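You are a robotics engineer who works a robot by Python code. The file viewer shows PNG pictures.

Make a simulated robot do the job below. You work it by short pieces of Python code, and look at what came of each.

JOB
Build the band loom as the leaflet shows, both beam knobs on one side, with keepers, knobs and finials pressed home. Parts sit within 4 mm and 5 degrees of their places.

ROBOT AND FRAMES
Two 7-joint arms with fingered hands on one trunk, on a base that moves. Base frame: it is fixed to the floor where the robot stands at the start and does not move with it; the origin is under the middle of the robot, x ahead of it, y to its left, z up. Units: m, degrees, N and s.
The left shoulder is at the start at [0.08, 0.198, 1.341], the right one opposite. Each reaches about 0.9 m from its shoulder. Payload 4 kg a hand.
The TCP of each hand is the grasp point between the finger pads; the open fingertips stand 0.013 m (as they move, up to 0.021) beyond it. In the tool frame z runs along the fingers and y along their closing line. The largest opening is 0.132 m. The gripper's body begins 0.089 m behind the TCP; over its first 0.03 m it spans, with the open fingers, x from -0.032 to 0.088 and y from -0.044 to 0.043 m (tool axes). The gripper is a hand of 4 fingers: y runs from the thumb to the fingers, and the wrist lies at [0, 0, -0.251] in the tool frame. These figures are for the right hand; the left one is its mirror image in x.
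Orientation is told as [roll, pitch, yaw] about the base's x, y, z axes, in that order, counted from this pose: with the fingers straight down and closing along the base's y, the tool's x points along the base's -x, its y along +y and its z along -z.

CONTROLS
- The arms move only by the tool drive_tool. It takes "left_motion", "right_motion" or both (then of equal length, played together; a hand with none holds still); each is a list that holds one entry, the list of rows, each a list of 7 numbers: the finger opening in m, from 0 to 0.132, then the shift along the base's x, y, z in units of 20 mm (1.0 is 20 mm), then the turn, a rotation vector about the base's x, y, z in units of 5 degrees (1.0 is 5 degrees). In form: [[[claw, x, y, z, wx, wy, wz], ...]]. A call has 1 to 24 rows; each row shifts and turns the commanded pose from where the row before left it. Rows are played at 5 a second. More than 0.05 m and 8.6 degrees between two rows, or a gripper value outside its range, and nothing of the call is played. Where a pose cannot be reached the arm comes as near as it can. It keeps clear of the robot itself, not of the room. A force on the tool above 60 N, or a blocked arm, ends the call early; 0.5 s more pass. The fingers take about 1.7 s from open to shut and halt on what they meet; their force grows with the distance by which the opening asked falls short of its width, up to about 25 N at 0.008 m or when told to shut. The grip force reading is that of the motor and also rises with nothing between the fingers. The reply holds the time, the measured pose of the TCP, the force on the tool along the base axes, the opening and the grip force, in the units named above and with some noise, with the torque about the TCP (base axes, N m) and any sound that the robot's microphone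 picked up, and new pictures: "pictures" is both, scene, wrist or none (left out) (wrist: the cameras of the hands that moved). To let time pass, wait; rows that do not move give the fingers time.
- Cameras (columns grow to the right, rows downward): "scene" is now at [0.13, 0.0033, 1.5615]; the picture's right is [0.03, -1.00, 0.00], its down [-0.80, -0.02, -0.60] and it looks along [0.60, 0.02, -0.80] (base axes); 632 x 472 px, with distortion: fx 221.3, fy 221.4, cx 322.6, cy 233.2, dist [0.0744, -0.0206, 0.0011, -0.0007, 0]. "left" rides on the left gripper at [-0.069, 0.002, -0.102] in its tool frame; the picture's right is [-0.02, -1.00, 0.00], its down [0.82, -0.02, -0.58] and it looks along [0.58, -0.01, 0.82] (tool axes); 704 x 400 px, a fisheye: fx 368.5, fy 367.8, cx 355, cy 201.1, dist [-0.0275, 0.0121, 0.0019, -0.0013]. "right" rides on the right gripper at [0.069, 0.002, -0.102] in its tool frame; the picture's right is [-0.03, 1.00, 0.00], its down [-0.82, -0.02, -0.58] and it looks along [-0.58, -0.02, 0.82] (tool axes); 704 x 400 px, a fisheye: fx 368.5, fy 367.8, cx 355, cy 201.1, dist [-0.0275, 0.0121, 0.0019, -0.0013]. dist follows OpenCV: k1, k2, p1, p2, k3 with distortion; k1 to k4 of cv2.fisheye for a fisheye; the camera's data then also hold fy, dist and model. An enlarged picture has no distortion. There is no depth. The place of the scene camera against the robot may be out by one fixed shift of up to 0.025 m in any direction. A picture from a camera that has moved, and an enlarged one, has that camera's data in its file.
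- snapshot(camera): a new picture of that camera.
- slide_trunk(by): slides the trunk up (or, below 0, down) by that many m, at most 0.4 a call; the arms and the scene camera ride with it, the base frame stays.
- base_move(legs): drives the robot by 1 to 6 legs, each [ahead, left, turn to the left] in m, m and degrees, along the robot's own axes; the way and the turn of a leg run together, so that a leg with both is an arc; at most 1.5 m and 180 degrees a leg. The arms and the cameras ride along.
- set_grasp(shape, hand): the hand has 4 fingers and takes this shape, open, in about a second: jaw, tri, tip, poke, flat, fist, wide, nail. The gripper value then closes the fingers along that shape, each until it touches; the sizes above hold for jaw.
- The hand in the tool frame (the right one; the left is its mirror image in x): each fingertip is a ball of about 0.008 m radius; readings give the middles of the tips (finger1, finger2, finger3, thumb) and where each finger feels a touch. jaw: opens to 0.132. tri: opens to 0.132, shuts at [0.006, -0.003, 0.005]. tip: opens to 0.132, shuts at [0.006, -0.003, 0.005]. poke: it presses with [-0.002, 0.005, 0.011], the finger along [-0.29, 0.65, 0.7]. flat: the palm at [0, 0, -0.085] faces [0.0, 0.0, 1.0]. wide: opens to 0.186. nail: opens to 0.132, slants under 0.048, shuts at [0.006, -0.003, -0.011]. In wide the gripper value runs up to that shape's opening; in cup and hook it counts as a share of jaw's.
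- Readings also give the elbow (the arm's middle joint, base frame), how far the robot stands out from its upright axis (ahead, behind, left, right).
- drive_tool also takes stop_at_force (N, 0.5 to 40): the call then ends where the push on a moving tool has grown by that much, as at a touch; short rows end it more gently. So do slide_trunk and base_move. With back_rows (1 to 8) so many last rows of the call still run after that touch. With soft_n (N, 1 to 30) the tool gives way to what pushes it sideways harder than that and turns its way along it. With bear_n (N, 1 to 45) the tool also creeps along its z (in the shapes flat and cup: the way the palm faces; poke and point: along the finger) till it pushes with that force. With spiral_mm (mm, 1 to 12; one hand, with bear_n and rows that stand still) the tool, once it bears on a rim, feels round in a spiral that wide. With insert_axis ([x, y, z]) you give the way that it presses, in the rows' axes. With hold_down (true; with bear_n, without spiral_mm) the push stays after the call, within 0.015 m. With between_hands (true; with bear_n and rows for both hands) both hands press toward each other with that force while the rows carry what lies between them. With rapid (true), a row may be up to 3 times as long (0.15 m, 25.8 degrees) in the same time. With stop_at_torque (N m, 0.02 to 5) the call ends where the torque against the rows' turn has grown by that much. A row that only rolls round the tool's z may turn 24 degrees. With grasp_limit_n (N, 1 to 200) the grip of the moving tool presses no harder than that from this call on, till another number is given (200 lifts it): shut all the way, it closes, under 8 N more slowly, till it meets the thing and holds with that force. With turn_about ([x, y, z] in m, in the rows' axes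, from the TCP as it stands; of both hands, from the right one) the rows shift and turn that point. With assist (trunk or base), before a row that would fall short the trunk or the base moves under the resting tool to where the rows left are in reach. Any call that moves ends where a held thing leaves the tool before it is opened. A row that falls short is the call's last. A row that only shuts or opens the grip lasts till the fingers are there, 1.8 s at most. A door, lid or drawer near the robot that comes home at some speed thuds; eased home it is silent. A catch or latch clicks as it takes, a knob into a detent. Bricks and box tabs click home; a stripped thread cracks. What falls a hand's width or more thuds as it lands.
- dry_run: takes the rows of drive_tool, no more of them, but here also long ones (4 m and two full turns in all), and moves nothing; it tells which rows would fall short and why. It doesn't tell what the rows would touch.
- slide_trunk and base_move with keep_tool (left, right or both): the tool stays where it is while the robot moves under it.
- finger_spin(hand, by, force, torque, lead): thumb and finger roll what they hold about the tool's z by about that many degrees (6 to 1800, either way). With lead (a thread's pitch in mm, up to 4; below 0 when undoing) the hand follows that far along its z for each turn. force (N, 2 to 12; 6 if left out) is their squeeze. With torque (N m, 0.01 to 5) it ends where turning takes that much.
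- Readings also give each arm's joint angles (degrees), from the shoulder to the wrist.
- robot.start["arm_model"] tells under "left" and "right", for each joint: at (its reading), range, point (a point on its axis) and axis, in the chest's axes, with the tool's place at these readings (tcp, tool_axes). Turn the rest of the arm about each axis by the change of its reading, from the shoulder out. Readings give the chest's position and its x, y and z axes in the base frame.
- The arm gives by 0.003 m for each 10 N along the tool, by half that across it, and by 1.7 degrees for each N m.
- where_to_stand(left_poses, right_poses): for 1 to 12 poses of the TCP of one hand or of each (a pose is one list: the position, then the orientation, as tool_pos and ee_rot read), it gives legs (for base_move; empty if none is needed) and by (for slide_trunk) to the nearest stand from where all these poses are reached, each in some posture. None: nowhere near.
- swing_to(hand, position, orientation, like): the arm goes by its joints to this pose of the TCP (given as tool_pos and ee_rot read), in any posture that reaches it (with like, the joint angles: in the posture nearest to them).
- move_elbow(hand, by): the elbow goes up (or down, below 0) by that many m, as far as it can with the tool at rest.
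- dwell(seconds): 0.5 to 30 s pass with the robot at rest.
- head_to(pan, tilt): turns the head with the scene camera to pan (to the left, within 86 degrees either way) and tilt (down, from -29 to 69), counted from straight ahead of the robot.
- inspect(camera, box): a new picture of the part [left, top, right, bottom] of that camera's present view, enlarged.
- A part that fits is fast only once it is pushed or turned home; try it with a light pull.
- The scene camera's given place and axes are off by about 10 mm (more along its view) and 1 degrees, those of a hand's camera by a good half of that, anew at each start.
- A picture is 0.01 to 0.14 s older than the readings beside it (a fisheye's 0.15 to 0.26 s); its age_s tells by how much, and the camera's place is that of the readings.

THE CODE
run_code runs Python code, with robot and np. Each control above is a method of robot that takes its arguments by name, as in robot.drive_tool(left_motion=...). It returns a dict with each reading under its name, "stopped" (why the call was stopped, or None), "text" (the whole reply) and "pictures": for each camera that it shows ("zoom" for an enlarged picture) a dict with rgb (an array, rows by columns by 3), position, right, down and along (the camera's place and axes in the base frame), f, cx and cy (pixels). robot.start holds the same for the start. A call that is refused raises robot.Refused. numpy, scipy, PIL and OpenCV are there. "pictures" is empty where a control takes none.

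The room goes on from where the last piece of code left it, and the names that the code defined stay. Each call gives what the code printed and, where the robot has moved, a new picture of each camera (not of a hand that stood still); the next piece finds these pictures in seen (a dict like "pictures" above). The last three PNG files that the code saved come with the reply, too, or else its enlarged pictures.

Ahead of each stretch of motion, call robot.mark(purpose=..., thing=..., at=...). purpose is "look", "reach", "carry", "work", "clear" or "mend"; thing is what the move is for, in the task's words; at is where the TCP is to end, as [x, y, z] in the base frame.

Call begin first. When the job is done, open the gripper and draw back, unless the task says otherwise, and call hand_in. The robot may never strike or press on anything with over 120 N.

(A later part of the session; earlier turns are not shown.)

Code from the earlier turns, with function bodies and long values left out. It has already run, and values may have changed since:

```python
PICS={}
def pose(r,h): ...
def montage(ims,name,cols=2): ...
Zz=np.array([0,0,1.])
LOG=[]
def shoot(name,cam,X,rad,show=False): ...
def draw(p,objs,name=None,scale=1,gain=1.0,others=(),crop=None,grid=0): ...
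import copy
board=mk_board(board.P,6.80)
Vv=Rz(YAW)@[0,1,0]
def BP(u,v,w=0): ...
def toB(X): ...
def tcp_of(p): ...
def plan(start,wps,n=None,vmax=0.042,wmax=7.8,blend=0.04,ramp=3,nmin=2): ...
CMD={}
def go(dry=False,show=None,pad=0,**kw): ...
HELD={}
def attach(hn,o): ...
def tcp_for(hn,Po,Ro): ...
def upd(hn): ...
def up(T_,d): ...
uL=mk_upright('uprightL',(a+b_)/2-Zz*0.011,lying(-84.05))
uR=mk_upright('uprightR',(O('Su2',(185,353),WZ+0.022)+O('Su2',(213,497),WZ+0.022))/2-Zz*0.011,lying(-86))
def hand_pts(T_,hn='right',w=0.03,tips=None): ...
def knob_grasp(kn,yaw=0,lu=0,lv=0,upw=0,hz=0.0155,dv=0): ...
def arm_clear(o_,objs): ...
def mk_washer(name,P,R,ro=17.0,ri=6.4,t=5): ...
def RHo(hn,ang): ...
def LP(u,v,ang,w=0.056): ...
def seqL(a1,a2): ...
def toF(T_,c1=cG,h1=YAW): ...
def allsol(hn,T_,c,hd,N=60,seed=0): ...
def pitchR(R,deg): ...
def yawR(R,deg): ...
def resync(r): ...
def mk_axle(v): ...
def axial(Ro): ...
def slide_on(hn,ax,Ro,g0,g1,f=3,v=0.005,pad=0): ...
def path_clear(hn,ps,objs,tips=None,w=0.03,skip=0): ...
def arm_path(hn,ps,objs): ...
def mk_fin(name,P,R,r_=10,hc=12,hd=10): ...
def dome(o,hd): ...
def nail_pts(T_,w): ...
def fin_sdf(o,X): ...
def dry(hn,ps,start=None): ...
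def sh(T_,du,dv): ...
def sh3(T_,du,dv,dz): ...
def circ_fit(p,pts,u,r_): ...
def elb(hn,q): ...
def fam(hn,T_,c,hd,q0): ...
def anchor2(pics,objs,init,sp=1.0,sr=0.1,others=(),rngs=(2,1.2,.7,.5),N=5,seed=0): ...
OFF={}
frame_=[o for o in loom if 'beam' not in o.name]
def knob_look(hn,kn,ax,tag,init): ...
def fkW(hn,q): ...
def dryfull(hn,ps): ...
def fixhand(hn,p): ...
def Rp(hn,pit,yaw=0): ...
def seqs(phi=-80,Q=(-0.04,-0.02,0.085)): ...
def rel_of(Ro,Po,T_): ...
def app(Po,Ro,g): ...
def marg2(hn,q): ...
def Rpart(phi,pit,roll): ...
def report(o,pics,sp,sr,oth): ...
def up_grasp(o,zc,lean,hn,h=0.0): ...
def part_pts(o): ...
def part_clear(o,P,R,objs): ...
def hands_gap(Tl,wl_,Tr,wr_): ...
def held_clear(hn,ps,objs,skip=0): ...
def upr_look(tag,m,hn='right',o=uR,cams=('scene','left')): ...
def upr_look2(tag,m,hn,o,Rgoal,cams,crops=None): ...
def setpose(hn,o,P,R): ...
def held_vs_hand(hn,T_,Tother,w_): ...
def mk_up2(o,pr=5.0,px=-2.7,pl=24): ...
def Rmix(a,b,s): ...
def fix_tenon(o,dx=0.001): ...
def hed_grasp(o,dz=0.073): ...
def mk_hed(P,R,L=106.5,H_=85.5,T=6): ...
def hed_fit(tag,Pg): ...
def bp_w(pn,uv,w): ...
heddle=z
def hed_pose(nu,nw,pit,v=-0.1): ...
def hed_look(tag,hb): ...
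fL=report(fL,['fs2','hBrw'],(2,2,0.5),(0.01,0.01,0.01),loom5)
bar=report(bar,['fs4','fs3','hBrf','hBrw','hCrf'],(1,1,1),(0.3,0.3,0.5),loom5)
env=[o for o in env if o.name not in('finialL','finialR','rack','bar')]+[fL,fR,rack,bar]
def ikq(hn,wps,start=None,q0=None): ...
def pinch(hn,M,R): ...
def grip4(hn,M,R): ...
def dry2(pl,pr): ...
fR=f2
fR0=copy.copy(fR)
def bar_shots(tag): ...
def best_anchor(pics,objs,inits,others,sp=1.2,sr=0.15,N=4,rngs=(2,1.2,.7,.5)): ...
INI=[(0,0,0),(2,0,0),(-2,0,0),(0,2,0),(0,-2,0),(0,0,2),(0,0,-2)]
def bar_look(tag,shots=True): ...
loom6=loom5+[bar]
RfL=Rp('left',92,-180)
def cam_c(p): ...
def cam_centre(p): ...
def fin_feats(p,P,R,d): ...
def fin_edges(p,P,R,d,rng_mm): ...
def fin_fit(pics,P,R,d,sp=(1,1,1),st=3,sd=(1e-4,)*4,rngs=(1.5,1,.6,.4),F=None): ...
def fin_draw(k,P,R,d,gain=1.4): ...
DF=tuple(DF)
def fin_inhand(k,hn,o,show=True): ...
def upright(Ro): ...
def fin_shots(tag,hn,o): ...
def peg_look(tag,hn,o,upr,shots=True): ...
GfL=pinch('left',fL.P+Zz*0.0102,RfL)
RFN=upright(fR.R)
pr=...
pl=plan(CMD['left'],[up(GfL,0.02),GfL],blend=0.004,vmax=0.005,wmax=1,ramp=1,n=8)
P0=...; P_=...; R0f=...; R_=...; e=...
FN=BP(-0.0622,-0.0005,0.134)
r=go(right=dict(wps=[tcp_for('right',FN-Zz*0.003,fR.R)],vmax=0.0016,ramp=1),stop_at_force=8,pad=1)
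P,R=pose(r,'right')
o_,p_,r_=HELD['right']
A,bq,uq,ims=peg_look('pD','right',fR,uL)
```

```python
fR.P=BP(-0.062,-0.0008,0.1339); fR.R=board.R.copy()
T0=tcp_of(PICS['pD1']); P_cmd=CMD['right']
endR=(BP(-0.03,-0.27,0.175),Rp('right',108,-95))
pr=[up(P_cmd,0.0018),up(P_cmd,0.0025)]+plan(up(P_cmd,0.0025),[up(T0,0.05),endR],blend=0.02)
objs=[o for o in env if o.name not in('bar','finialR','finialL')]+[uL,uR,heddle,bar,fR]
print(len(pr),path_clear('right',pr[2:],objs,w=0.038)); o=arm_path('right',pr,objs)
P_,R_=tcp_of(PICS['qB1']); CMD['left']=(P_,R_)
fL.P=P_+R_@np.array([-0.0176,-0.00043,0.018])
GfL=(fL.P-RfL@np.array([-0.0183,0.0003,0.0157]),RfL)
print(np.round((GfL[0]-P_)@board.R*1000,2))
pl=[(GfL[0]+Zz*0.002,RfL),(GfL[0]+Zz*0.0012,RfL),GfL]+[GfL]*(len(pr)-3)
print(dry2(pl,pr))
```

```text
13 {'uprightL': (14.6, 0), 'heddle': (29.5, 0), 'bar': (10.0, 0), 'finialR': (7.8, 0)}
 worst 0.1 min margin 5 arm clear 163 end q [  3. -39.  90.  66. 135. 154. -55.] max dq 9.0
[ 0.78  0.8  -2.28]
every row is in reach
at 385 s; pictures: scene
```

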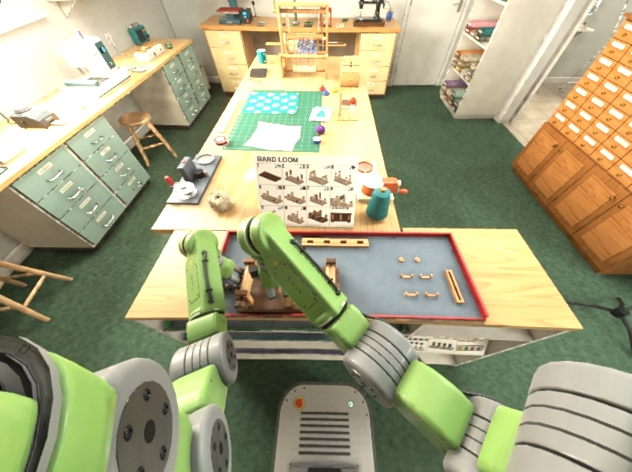

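```python
endR=(BP(0.03,-0.28,0.165),Rp('right',103,-75))
pr=[up(P_cmd,0.0018),up(P_cmd,0.0025)]+plan(up(P_cmd,0.0025),[up(T0,0.05),endR],blend=0.02)
o=arm_path('right',pr,objs); print(elb('right',o[-1][0]),path_clear('right',pr[2:],objs,w=0.038))
n=len(pr)
pl=[(GfL[0]+Zz*0.0022,RfL),(GfL[0]+Zz*0.0014,RfL),GfL]+[GfL]*(n-3)
robot.mark(purpose='clear',thing='finial (right hand), left hand grips the other finial',at=endR[0].tolist())
HELD.pop('right')
r=go(left=dict(poses=pl,claw=[0.028,0.028,0.028,0.028]+[0]*(n-4)),right=dict(poses=pr,claw=[0.038]*6+[0.07]*(n-6)),grasp_limit_n=14,pad=1) if False else None
rows_cl=[0.028]*4+[0]*(n+1-4); rows_cr=[0.038]*6+[0.07]*(n+1-6)
r=go(left=dict(poses=pl,claw=rows_cl),right=dict(poses=pr,claw=rows_cr),grasp_limit_n=14,pad=1)
print(r.get('left_touch'),r['left_fingertips'])
shoot('qC1','left',fL.P+Zz*0.01,0.028); shoot('qC2','left',BP(0,0.19,0.0),0.085)
best_anchor(['qC2'],frame_,[OFF['left']]+INI,loom6)
CMD['left']=tcp_of(PICS['qC1']); attach('left',fL)
A=fin_inhand('qC1','left',fL)
shoot('vR1','right',BP(-0.075,-0.14,0.053),0.045); shoot('vR2','right',BP(0,-0.08,0.05),0.15); shoot('vs1','scene',BP(0,0,0.1),0.11)
montage([fin_draw('qC1',A[0],A[1],DF,2.0),draw('vR1',[],None,gain=1.4),draw('vR2',[],None,gain=1.2),draw('vs1',[],None,gain=1.1)],'a.png')
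```

```text
worst 0.1 min margin 4 arm clear 163 end q [  1. -18.  90.  39. 132. 150. -73.] max dq 7.0
[[78.0, -198.0, 0.0], [26.0, -197.0, -159.0], [196.0, -199.0, -179.0], [300.0, -201.0, -178.0], [495.0, -203.0, -105.0]] {'uprightL': (14.5, 0), 'heddle': (29.2, 0), 'bar': (9.7, 0), 'finialR': (7.8, 0)}
t=388.4 stopped=None
 left: P=[0.5425, 0.4019, 0.9014] rot=[-0.2, 1.9, -173.2] F=[-0.3, 1.0, 4.3] T=[0.06, 0.09, 0.0] w=0.0121 g=13.9 q=[22.7, -8.3, 47.6, 57.7, 39.5, -116.7, -73.3]
 right: P=[0.6073, -0.1, 1.0788] rot=[0.2, -12.9, 111.7] F=[0.4, 0.3, -1.0] T=[-0.03, -0.01, 0.01] w=0.0688 g=0.0 q=[0.7, -17.6, 88.3, 41.1, 128.7, 153.6, -75.5]
  left_touch: [[-0.018, 0.0103, 0.0042], None, None, [-0.0195, -0.0119, 0.0054]]
  left joints allow a turn about the tool's z of: [100.0, -250.0]
  right joints allow a turn about the tool's z of: [250.0, -100.0]
  stops so far: 3
  left in board mm [ 26.8 226.5 -10.7] minus aim mm [ 0.6 -1.8  0.8] deg [ 0.2  0.1 -0. ]
  right in board mm [  31.6 -279.6  166.7] minus aim mm [1.6 0.4 1.7] deg [-0.15  0.16 -0.07]
[[-0.018, 0.0103, 0.0042], None, None, [-0.0195, -0.0119, 0.0054]] [[-0.017, 0.0141, 0.0037], [0.0182, 0.0039, 0.0047], [0.0171, -0.0057, 0.0037], [-0.018, -0.0152, 0.0044]]
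anchor ('left', 388.4) mm [-0.69 -1.03 -0.21] deg [ 0.01 -0.06 -0.  ] n 198 med 0.2 score 106
 in hand mm [-18.23   0.15  16.4 ]
qC1 bottom in hand [-17.78  -0.54  16.13] axis tilt x,y deg [ 1.5  -0.24] world tilt [-0.56 -0.11] 0.041
at 388 s; pictures: scene, right, left, a.png
```

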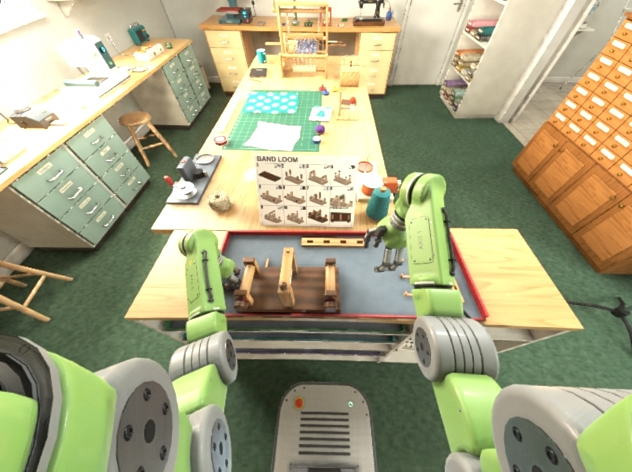

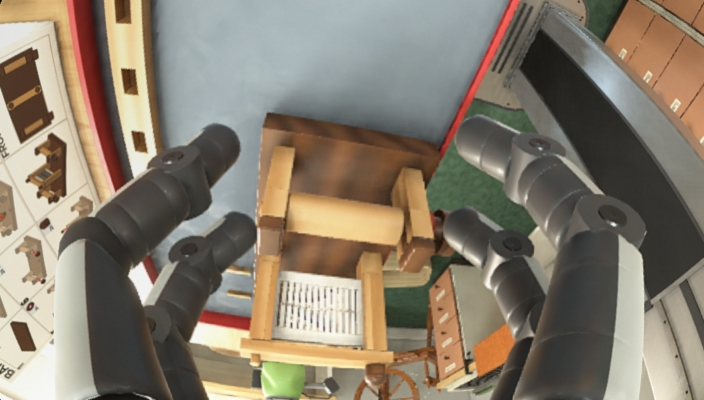

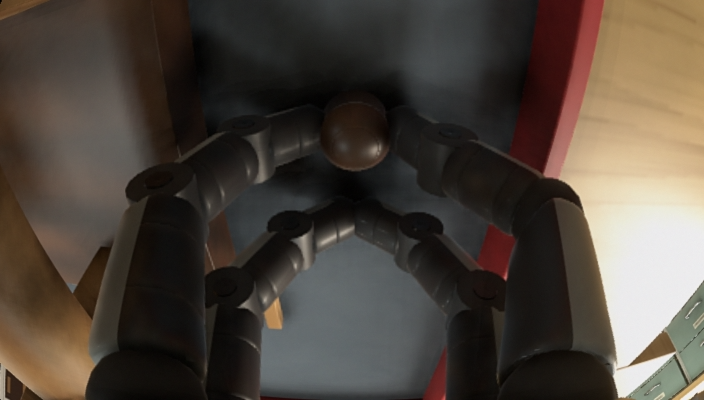

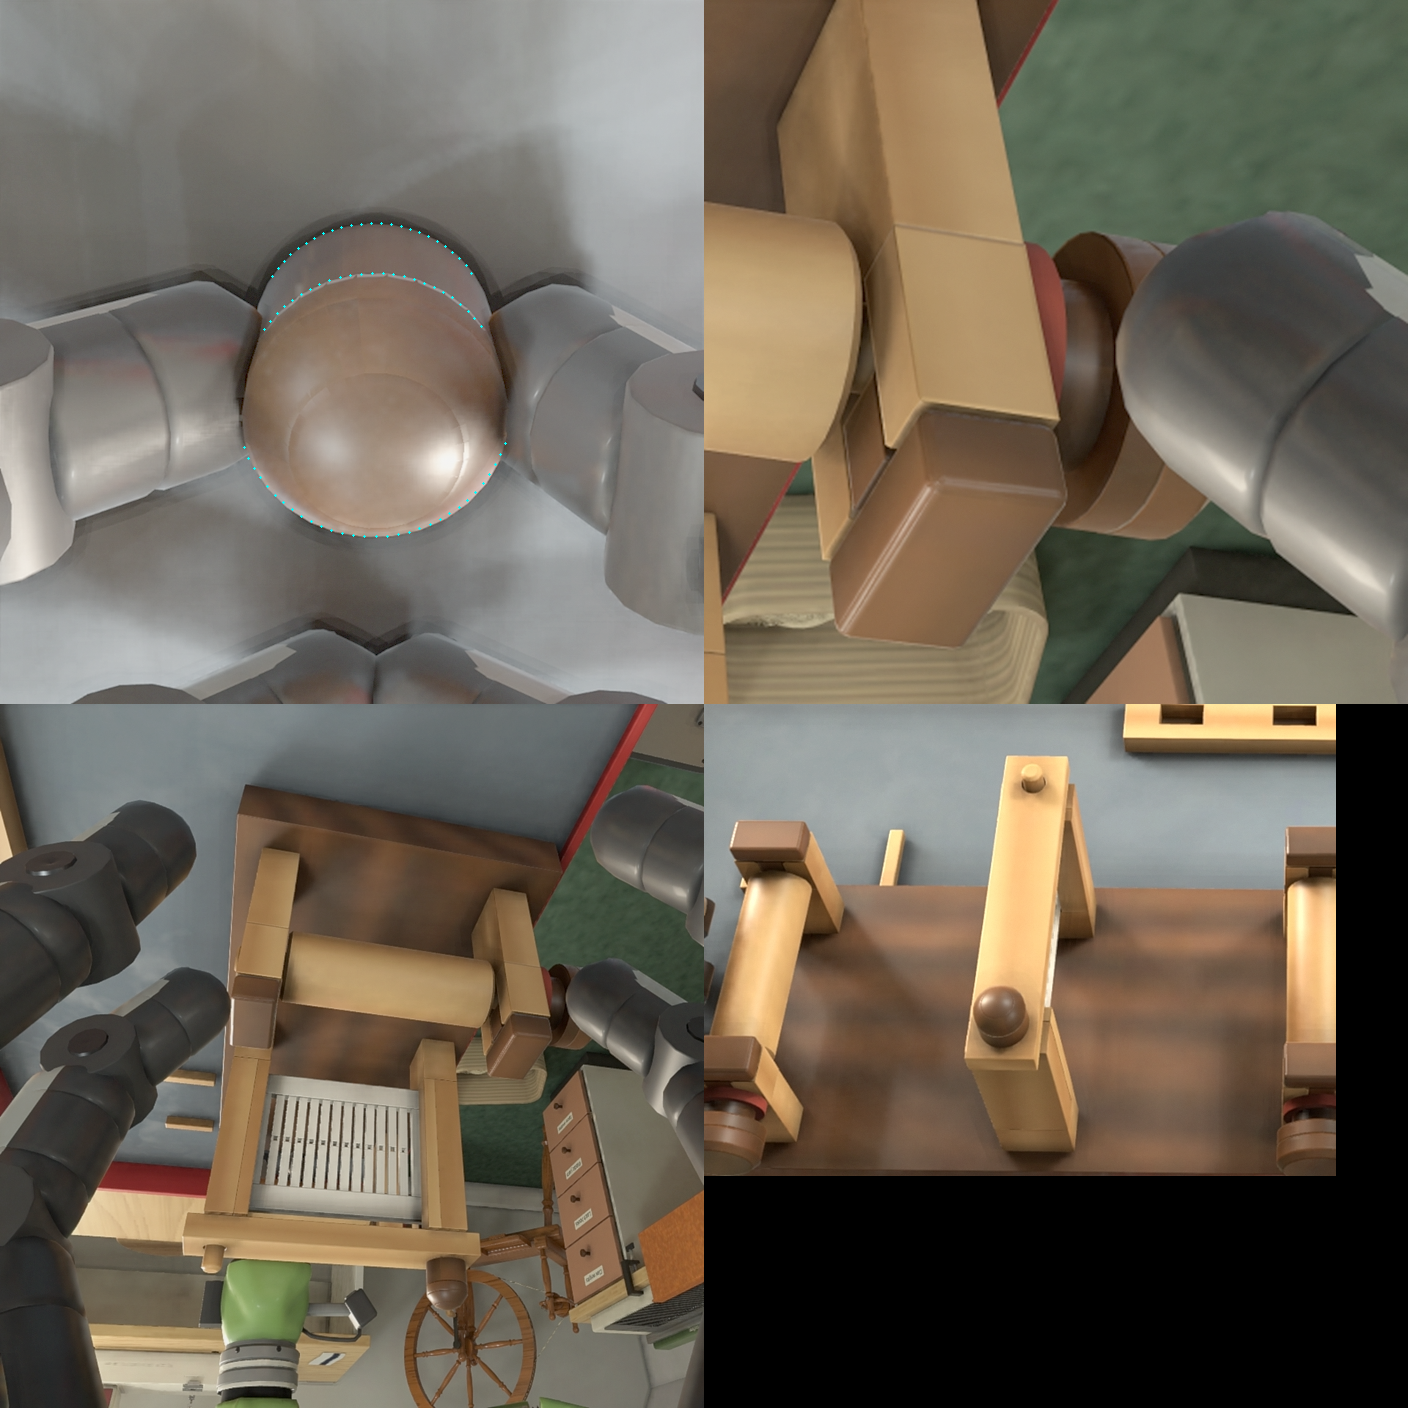

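```python
fL.P,fL.R=A[0],A[1]; attach('left',fL)
FF=BP(0.0622,0.0,0.134); RFF=upright(fL.R)
Tf=tcp_for('left',FF+Zz*0.0165,RFF)
T0=CMD['left']
pl=plan(T0,[up(T0,0.165),(Tf[0]+Vv*0.07+Zz*0.016,Tf[1]),up(Tf,0.012),Tf],blend=0.04,ramp=4)
print(len(pl),path_clear('left',pl,objs,w=0.02,skip=1),held_clear('left',pl,objs,skip=1)); o=arm_path('left',pl,objs)
d_=dryfull('left',pl+plan(Tf,[up(Tf,-0.02)])); print(d_)
if d_.startswith('every'):
    robot.mark(purpose='carry',thing='finial',at=tcp_for('left',FF,RFF)[0].tolist())
    r=go(left=dict(poses=pl),pad=2); upd('left'); print(r.get('left_touch'))
    fin_shots('qD','left',fL); shoot('qDr','right',BP(0.062,0,0.148),0.04); shoot('qDr2','right',BP(0,-0.08,0.05),0.15); shoot('qDs','scene',BP(0.062,0,0.148),0.04); shoot('qDs2','scene',board.P+Zz*0.03,0.2)
    montage([draw(k,[fL,bar,uR],None,gain=1.4,others=loom6) for k in('qD1','qD3','qDr','qDs')],'a.png')
```

```text
in hand mm [-17.78  -0.54  16.13]
14 {'board': (19.8, 1), 'post1': (16.4, 1), 'beam1': (18.3, 1), 'k2': (17.3, 2), 'wall': (24.8, 1), 'uprightR': (13.9, 13), 'bar': (19.9, 13)} {'uprightR': (7.1, 13), 'bar': (16.6, 13)}
 worst 0.2 min margin 12 arm clear 86 end q [  -8.   -7.   80.   40.   57. -145.  -24.] max dq 8.0
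every row is in reach
t=392.5 stopped=None
 left: P=[0.6225, 0.1823, 1.0775] rot=[0.0, 1.4, -173.2] F=[-0.1, -0.3, -0.2] T=[-0.03, -0.02, 0.01] w=0.0116 g=13.9 q=[-8.4, -8.1, 83.3, 36.4, 55.2, -141.9, -26.0]
  left_mean force: [-0.09, 0.08, -0.04]
  left_touch: [[-0.0176, 0.0098, 0.0026], None, None, [-0.019, -0.011, 0.0044]]
  right_mean force: [0.02, 0.36, 0.12]
  left joints allow a turn about the tool's z of: [160.0, -200.0]
  stops so far: 3
  left in board mm [ 80.2  -1.  165.4] minus aim mm [ 0.7 -0.5 -1.7] deg [-0.24  0.1  -0.07]
[[-0.0176, 0.0098, 0.0026], None, None, [-0.019, -0.011, 0.0044]]
at 392 s; pictures: scene, left, a.png
```

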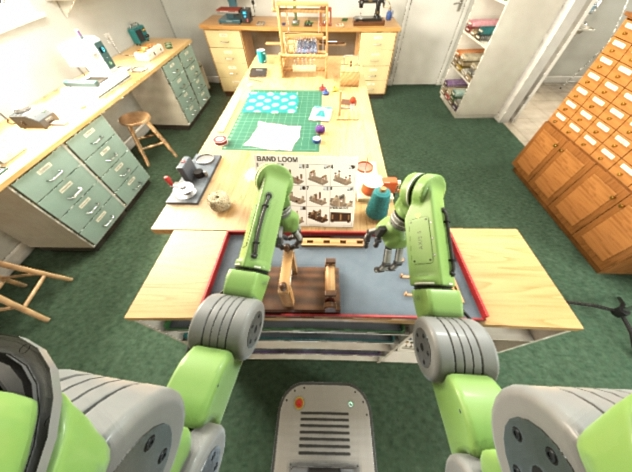

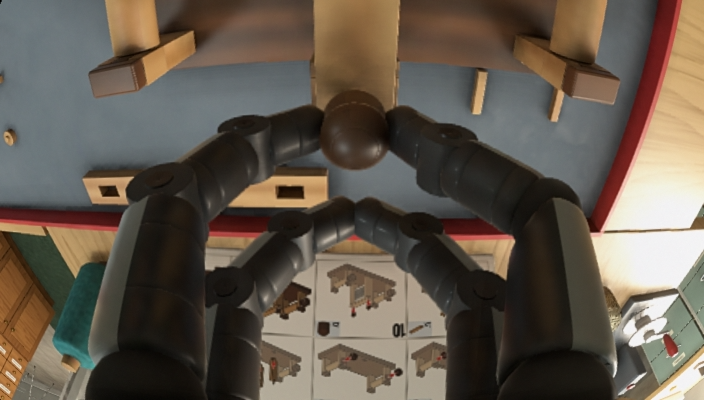

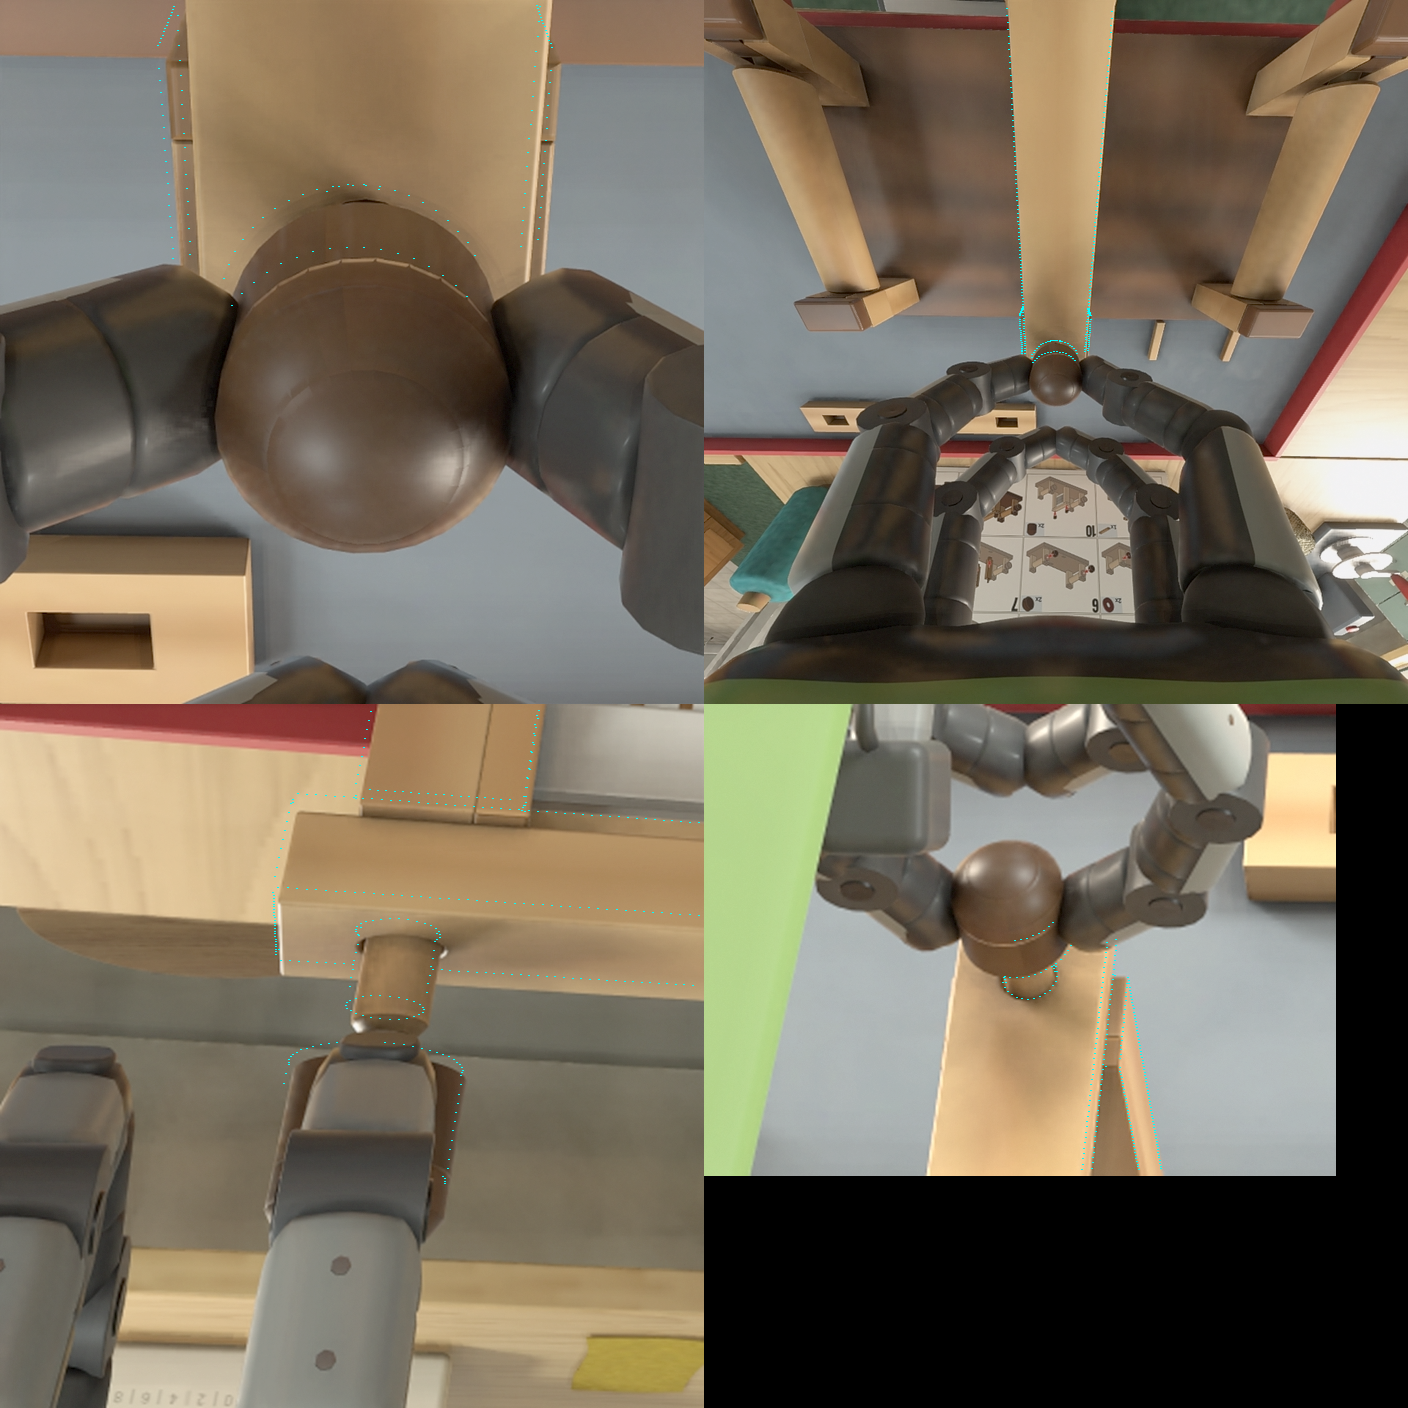

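```python
A,bq,uq,ims=peg_look('qD','left',fL,uR,False)
best_anchor(['qDr2','qDr'],frame_+[uL,uR,bar],INI,loom6)
best_anchor(['qDs2','qDs'],frame_+[uL,uR,bar],[OFF['scene'],(0,0,0)],loom6)
o2=copy.copy(fL); o2.P,o2.R=A[0],A[1]
o3=report(o2,['qDr','qDs','qD1'],(1,1,1),(1,1,0.01),loom6)
u3=report(uR,['qDr','qDs','qD1','qDr2'],(0.2,0.2,0.2),(0.5,0.5,0.5),loom6+[o3]); print('peg',np.round(toB(u3.W([-0.003,0,0.143]))*1000,2))
montage(ims[:1]+[draw(k,[o3,bar,u3],None,gain=1.3,others=loom6) for k in('qDr','qDs')],'a.png')
```

```text
anchor ('left', 392.5) mm [-1.9  -0.63 -0.82] deg [ 0.03 -0.15 -0.07] n 1207 med 0.18 score 672
bar [ -0.3   0.1 122.1] turn [-0.2 -0.2  0.1] score 0.9
uprightR [59.1  0.3  0.2] turn [ 0.  -0.1 -0.1] score 0.56
qD1 bottom in hand [-17.71  -0.45  16.  ] axis tilt x,y deg [ 1.77 -0.25] world tilt [0.01 0.33] 0.048
 finial bottom [ 62.13   0.13 149.07] peg [ 62.21  -0.09 143.19] holes [-62.31   0.05 133.98] [ 61.69   0.26 134.3 ] tcp-cmd [-0.21  0.3  -1.48]
anchor ('right', 392.5) mm [ 1.71 -1.03 -1.73] deg [0.   0.23 0.12] n 1657 med 0.2 score 834
anchor ('scene', 392.5) mm [-2.08 -2.79 -1.38] deg [ 0.18 -0.16  0.08] n 1468 med 0.22 score 706
finialL [ 62.2   0.3 149.6] turn [-0.4  0.6  0. ] score 0.6
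uprightR [58.8 -0.   0.3] turn [-0.1 -0.1 -0.1] score 0.68
peg [ 62.1   -0.14 143.34]
at 392 s; pictures: a.png
```

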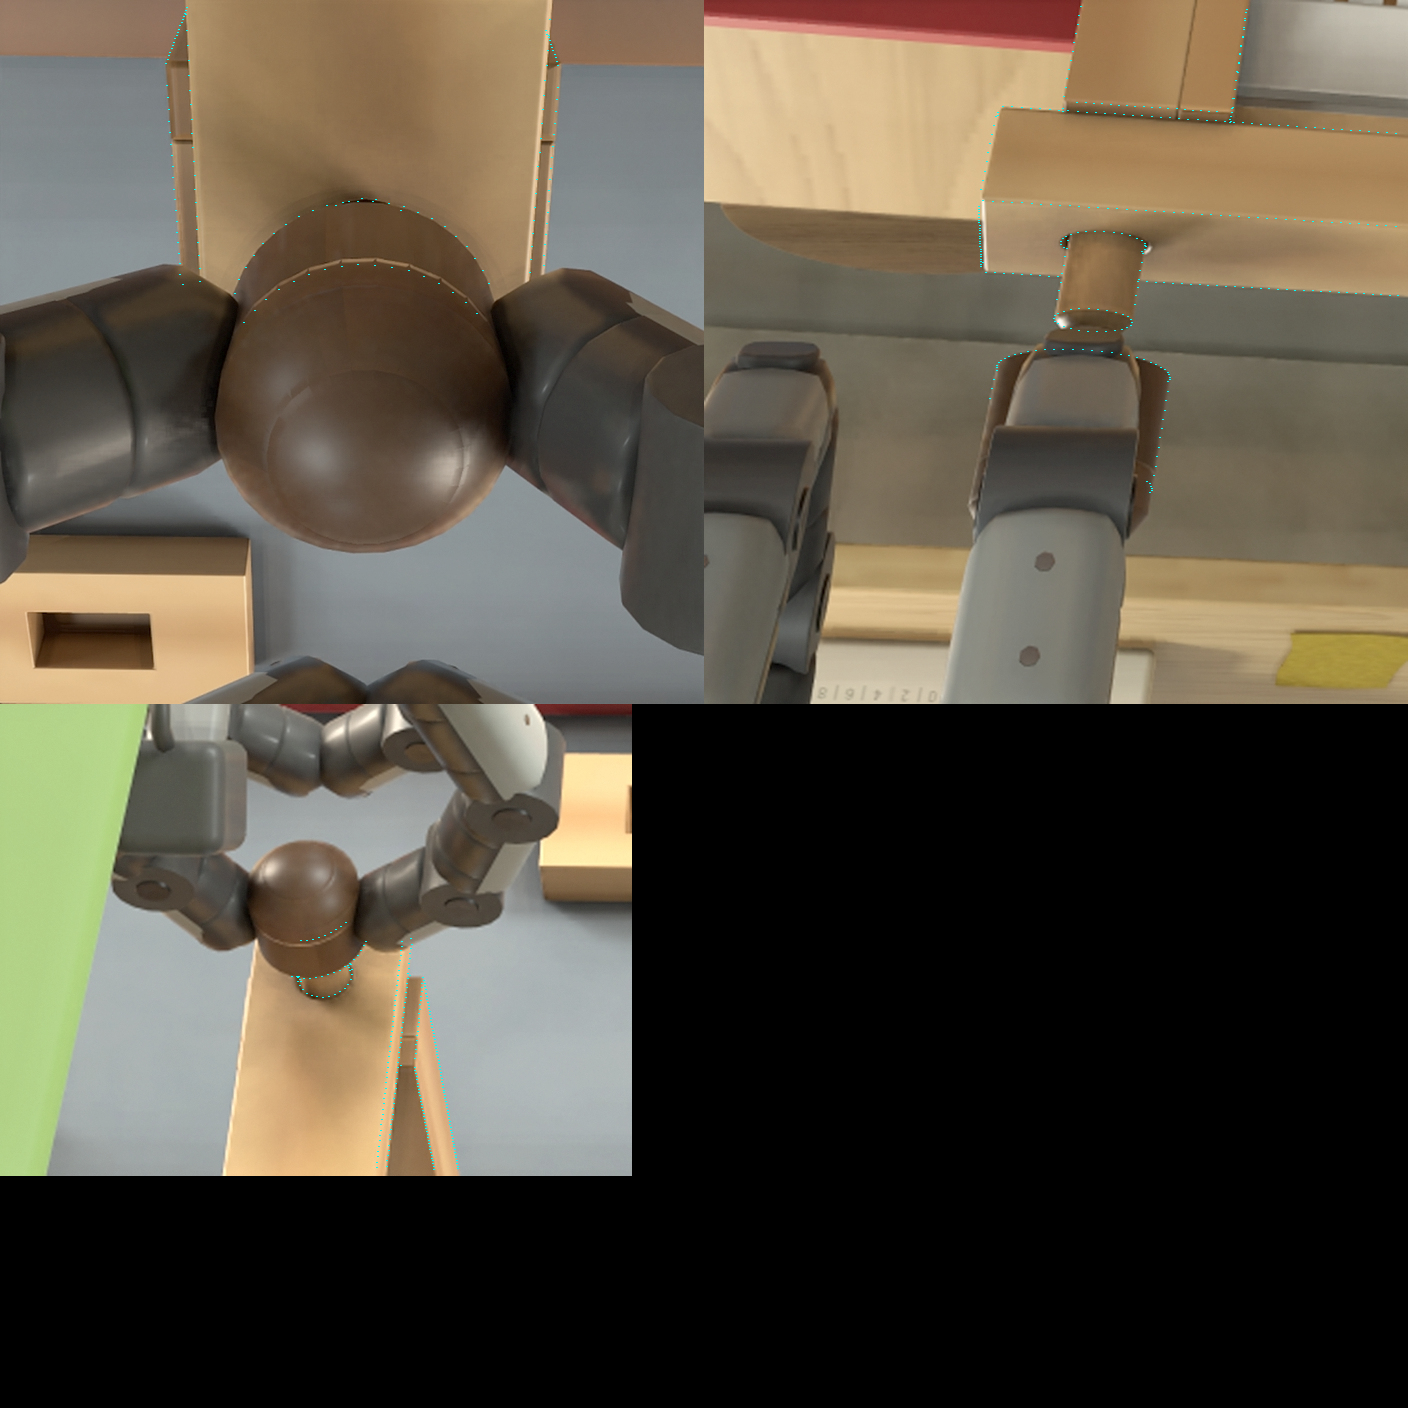

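```python
CMD['left']=tcp_of(PICS['qD1']); fL.P,fL.R=A[0]+Zz*0.0002,A[1]; attach('left',fL)
FF=BP(*toB(fL.P)[:2],0.134)
r=go(left=dict(wps=[tcp_for('left',FF+Zz*0.007,fL.R)],vmax=0.0025,ramp=1),stop_at_force=3.5)
if not r['stopped']:
    robot.mark(purpose='work',thing='finial',at=tcp_for('left',FF,fL.R)[0].tolist())
    r=go(left=dict(wps=[tcp_for('left',FF-Zz*0.003,fL.R)],vmax=0.0018,ramp=1),stop_at_force=8,pad=1)
P,R=pose(r,'left'); o_,p_,r_=HELD['left']; print(np.round(toB(P+R@p_)*1000,1), r.get('heard'))
upd('left')
A,bq,uq,ims=peg_look('qE','left',fL,uR)
shoot('qEr','right',BP(0.062,0,0.14),0.04); shoot('qEs','scene',BP(0.062,0,0.14),0.04)
montage(ims[:1]+[draw(k,[],None,gain=1.3) for k in('qEr','qEs')],'a.png')
```

```text
in hand mm [-17.7   -0.45  15.8 ]
t=393.9 stopped=None
 left: P=[0.6227, 0.1813, 1.0699] rot=[0.0, 1.4, -173.2] F=[-0.5, 0.2, -1.0] T=[0.02, 0.04, 0.0] w=0.0116 g=13.9 q=[-8.4, -8.2, 81.8, 37.2, 54.1, -140.4, -27.1]
  left_touch: [[-0.0179, 0.0093, 0.0027], None, None, [-0.0189, -0.0112, 0.0035]]
  left joints allow a turn about the tool's z of: [160.0, -200.0]
  stops so far: 3
  left in board mm [ 80.3  -2.1 157.8] minus aim mm [ 0.9 -1.8  0.4] deg [ 0.08  0.35 -0.01]
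t=395.7 stopped=None
 left: P=[0.6232, 0.1824, 1.0616] rot=[0.1, 1.4, -173.2] F=[-0.7, 0.0, 5.4] T=[-0.05, 0.1, 0.01] w=0.0116 g=14.1 q=[-8.3, -8.3, 80.4, 37.9, 53.2, -139.1, -28.1]
  left_touch: [[-0.02, 0.0114, 0.0059], None, None, [-0.0187, -0.0104, 0.0039]]
  left joints allow a turn about the tool's z of: [160.0, -210.0]
  stops so far: 3
  left in board mm [ 80.9  -1.  149.5] minus aim mm [ 1.6 -0.7  2.1] deg [-0.02  0.35 -0.01]
[ 63.6  -0.6 133.2] None
anchor ('left', 395.7) mm [-1.77 -0.02 -0.05] deg [ 0.   -0.2   0.06] n 1218 med 0.2 score 641
bar [  0.    0.1 122.3] turn [0.1 0.1 0.3] score 0.85
uprightR [59.   0.3  0.3] turn [-0.  -0.3  0. ] score 0.7
qE1 bottom in hand [-17.65  -0.51  15.89] axis tilt x,y deg [ 1.35 -0.79] world tilt [-0.42  0.91] 0.051
 finial bottom [ 62.31   0.2  134.07] peg [ 61.94   0.06 143.29] holes [-61.97  -0.3  134.33] [ 62.03   0.36 134.21] tcp-cmd [0.11 0.02 3.16]
at 396 s; pictures: scene, left, a.png
```

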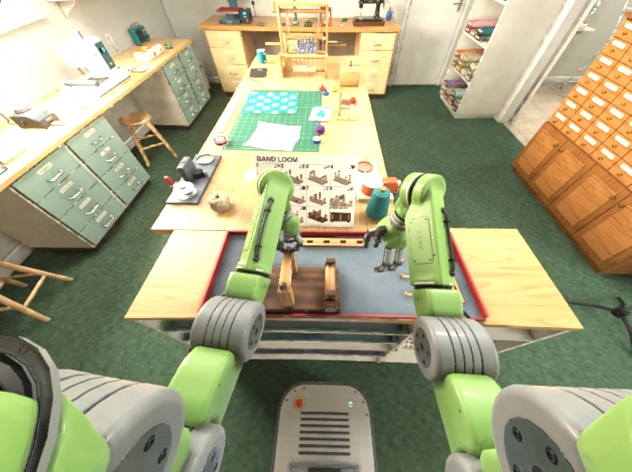

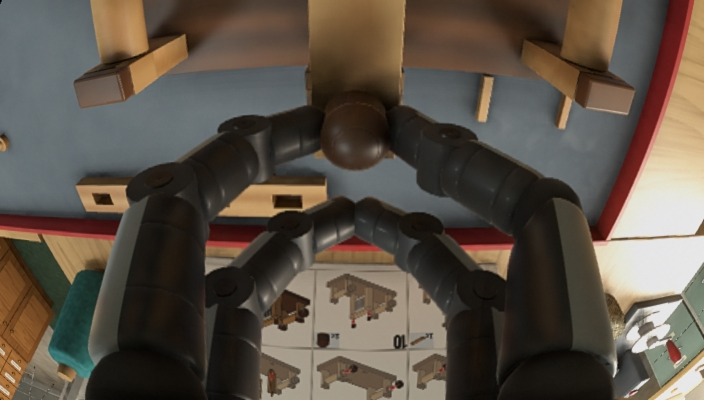

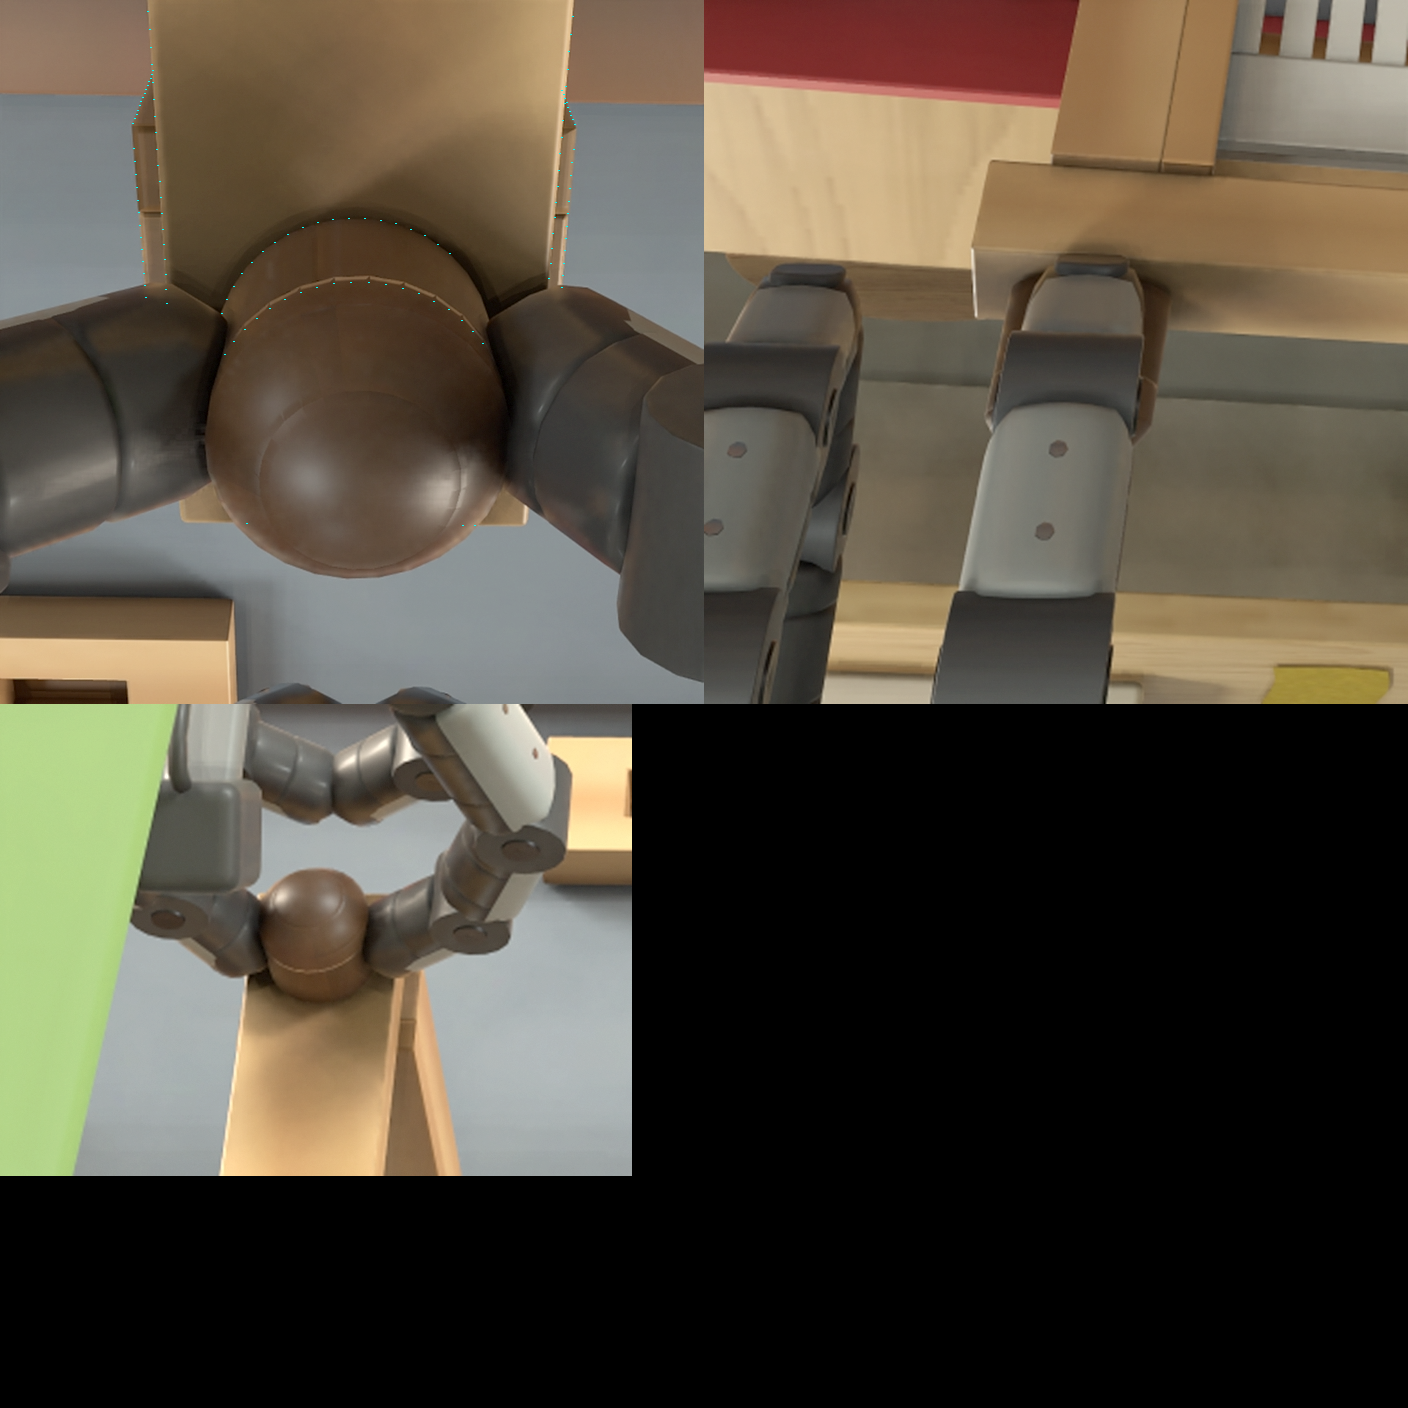

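```python
T0=CMD['left']
r=go(left=dict(poses=[up(T0,-0.0008),up(T0,-0.0016),up(T0,-0.0024),up(T0,-0.0024),up(T0,-0.0024)]))
print(r.get('heard'), r.get('left_mean force'))
print([ (L['time_s'],L.get('heard')) for L in LOG if L.get('heard')])
```

```text
t=396.8 stopped=None
 left: P=[0.6235, 0.1824, 1.0612] rot=[0.2, 1.4, -173.1] F=[-0.7, -1.6, 10.2] T=[-0.1, 0.22, -0.01] w=0.0117 g=13.4 q=[-8.2, -7.9, 80.1, 37.7, 53.2, -139.0, -28.2]
  left_mean force: [-0.96, -0.93, 9.77]
  left_touch: [[-0.02, 0.0117, 0.0066], None, None, [-0.019, -0.0111, 0.0039]]
  right_mean force: [-0.02, 0.17, -0.04]
  left joints allow a turn about the tool's z of: [160.0, -210.0]
  heard: snap
  stops so far: 3
  left in board mm [ 81.2  -1.1 149.1] minus aim mm [ 1.9 -0.8  4.1] deg [-0.12  0.35  0.09]
snap [-0.96, -0.93, 9.77]
[(119.2, 'snap'), (139.0, 'snap'), (156.7, 'snap'), (172.7, 'snap'), (244.9, 'snap'), (278.6, 'snap'), (384.6, 'snap'), (396.8, 'snap')]
at 397 s; pictures: scene
```

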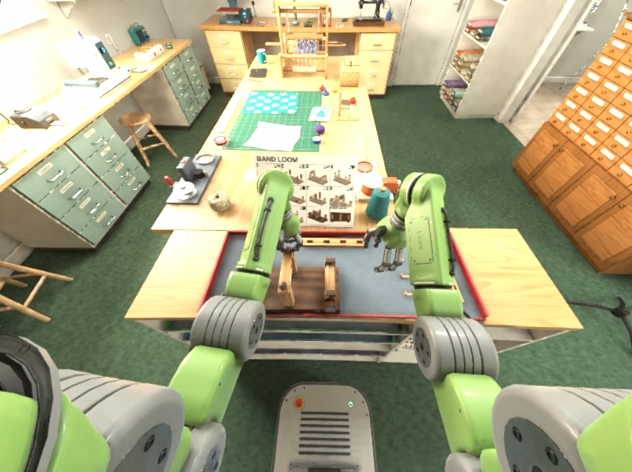

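```python
fL.P=BP(0.0622,0.0002,0.134); fL.R=board.R.copy()
Pc=CMD['left']; Tt=up(Pc,0.0052)
endL=(BP(0.03,0.30,0.18),Rp('left',100,-215))
pl=[up(Pc,0.003),Tt,Tt]+plan(Tt,[up(Tt,0.05),endL],blend=0.02)
objs2=objs+[fL]
print(len(pl),path_clear('left',pl[3:],objs2,w=0.038)); o=arm_path('left',pl,objs2); print(elb('left',o[-1][0]))
d_=dryfull('left',pl); print(d_)
if d_.startswith('every'):
    robot.mark(purpose='clear',thing='finial',at=endL[0].tolist()); HELD.pop('left')
    n=len(pl); r=go(left=dict(poses=pl,claw=[0.0,0.038,0.038,0.038,0.038,0.038,0.038]+[0.07]*(n+1-7)),pad=1)
    shoot('zs1','scene',board.P+Zz*0.05,0.2); shoot('zs2','scene',BP(-0.07,0.14,0.055),0.05); shoot('zs3','scene',BP(-0.07,-0.14,0.055),0.05); shoot('zs4','scene',BP(0,0,0.1),0.1)
    montage([draw(k,[],None,gain=1.1) for k in('zs1','zs4','zs2','zs3')],'a.png')
    shoot('zl1','left',BP(0,0.08,0.06),0.16); shoot('zl2','left',BP(-0.075,0.14,0.053),0.045); shoot('zr1','right',BP(0,-0.06,0.07),0.15); shoot('zr2','right',BP(0,0,0.11),0.09)
    montage([draw(k,[],None,gain=1.3) for k in('zl1','zl2','zr1','zr2')],'b.png')
```

```text
15 {'uprightR': (14.7, 0), 'bar': (12.5, 0), 'finialL': (7.4, 0)}
 worst 0.1 min margin 6 arm clear 122 end q [  36.   -3.   70.   51.   74. -152.  -92.] max dq 9.0
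[[78.0, 197.0, 0.0], [72.0, 192.0, -167.0], [209.0, 291.0, -198.0], [292.0, 352.0, -184.0], [441.0, 459.0, -86.0]]
every row is in reach
t=400.8 stopped=None
 left: P=[0.536, 0.4741, 1.0919] rot=[-0.1, 9.7, 152.0] F=[0.7, 0.3, 0.5] T=[0.01, 0.02, -0.02] w=0.0697 g=0.0 q=[35.4, -6.1, 77.3, 45.4, 70.1, -148.2, -95.5]
  left joints allow a turn about the tool's z of: [90.0, -280.0]
  stops so far: 3
  left in board mm [ 28.9 298.9 179.8] minus aim mm [-1.1 -1.1 -0.2] deg [0.25 0.19 0.21]
at 401 s; pictures: scene, left, a.png, b.png
```

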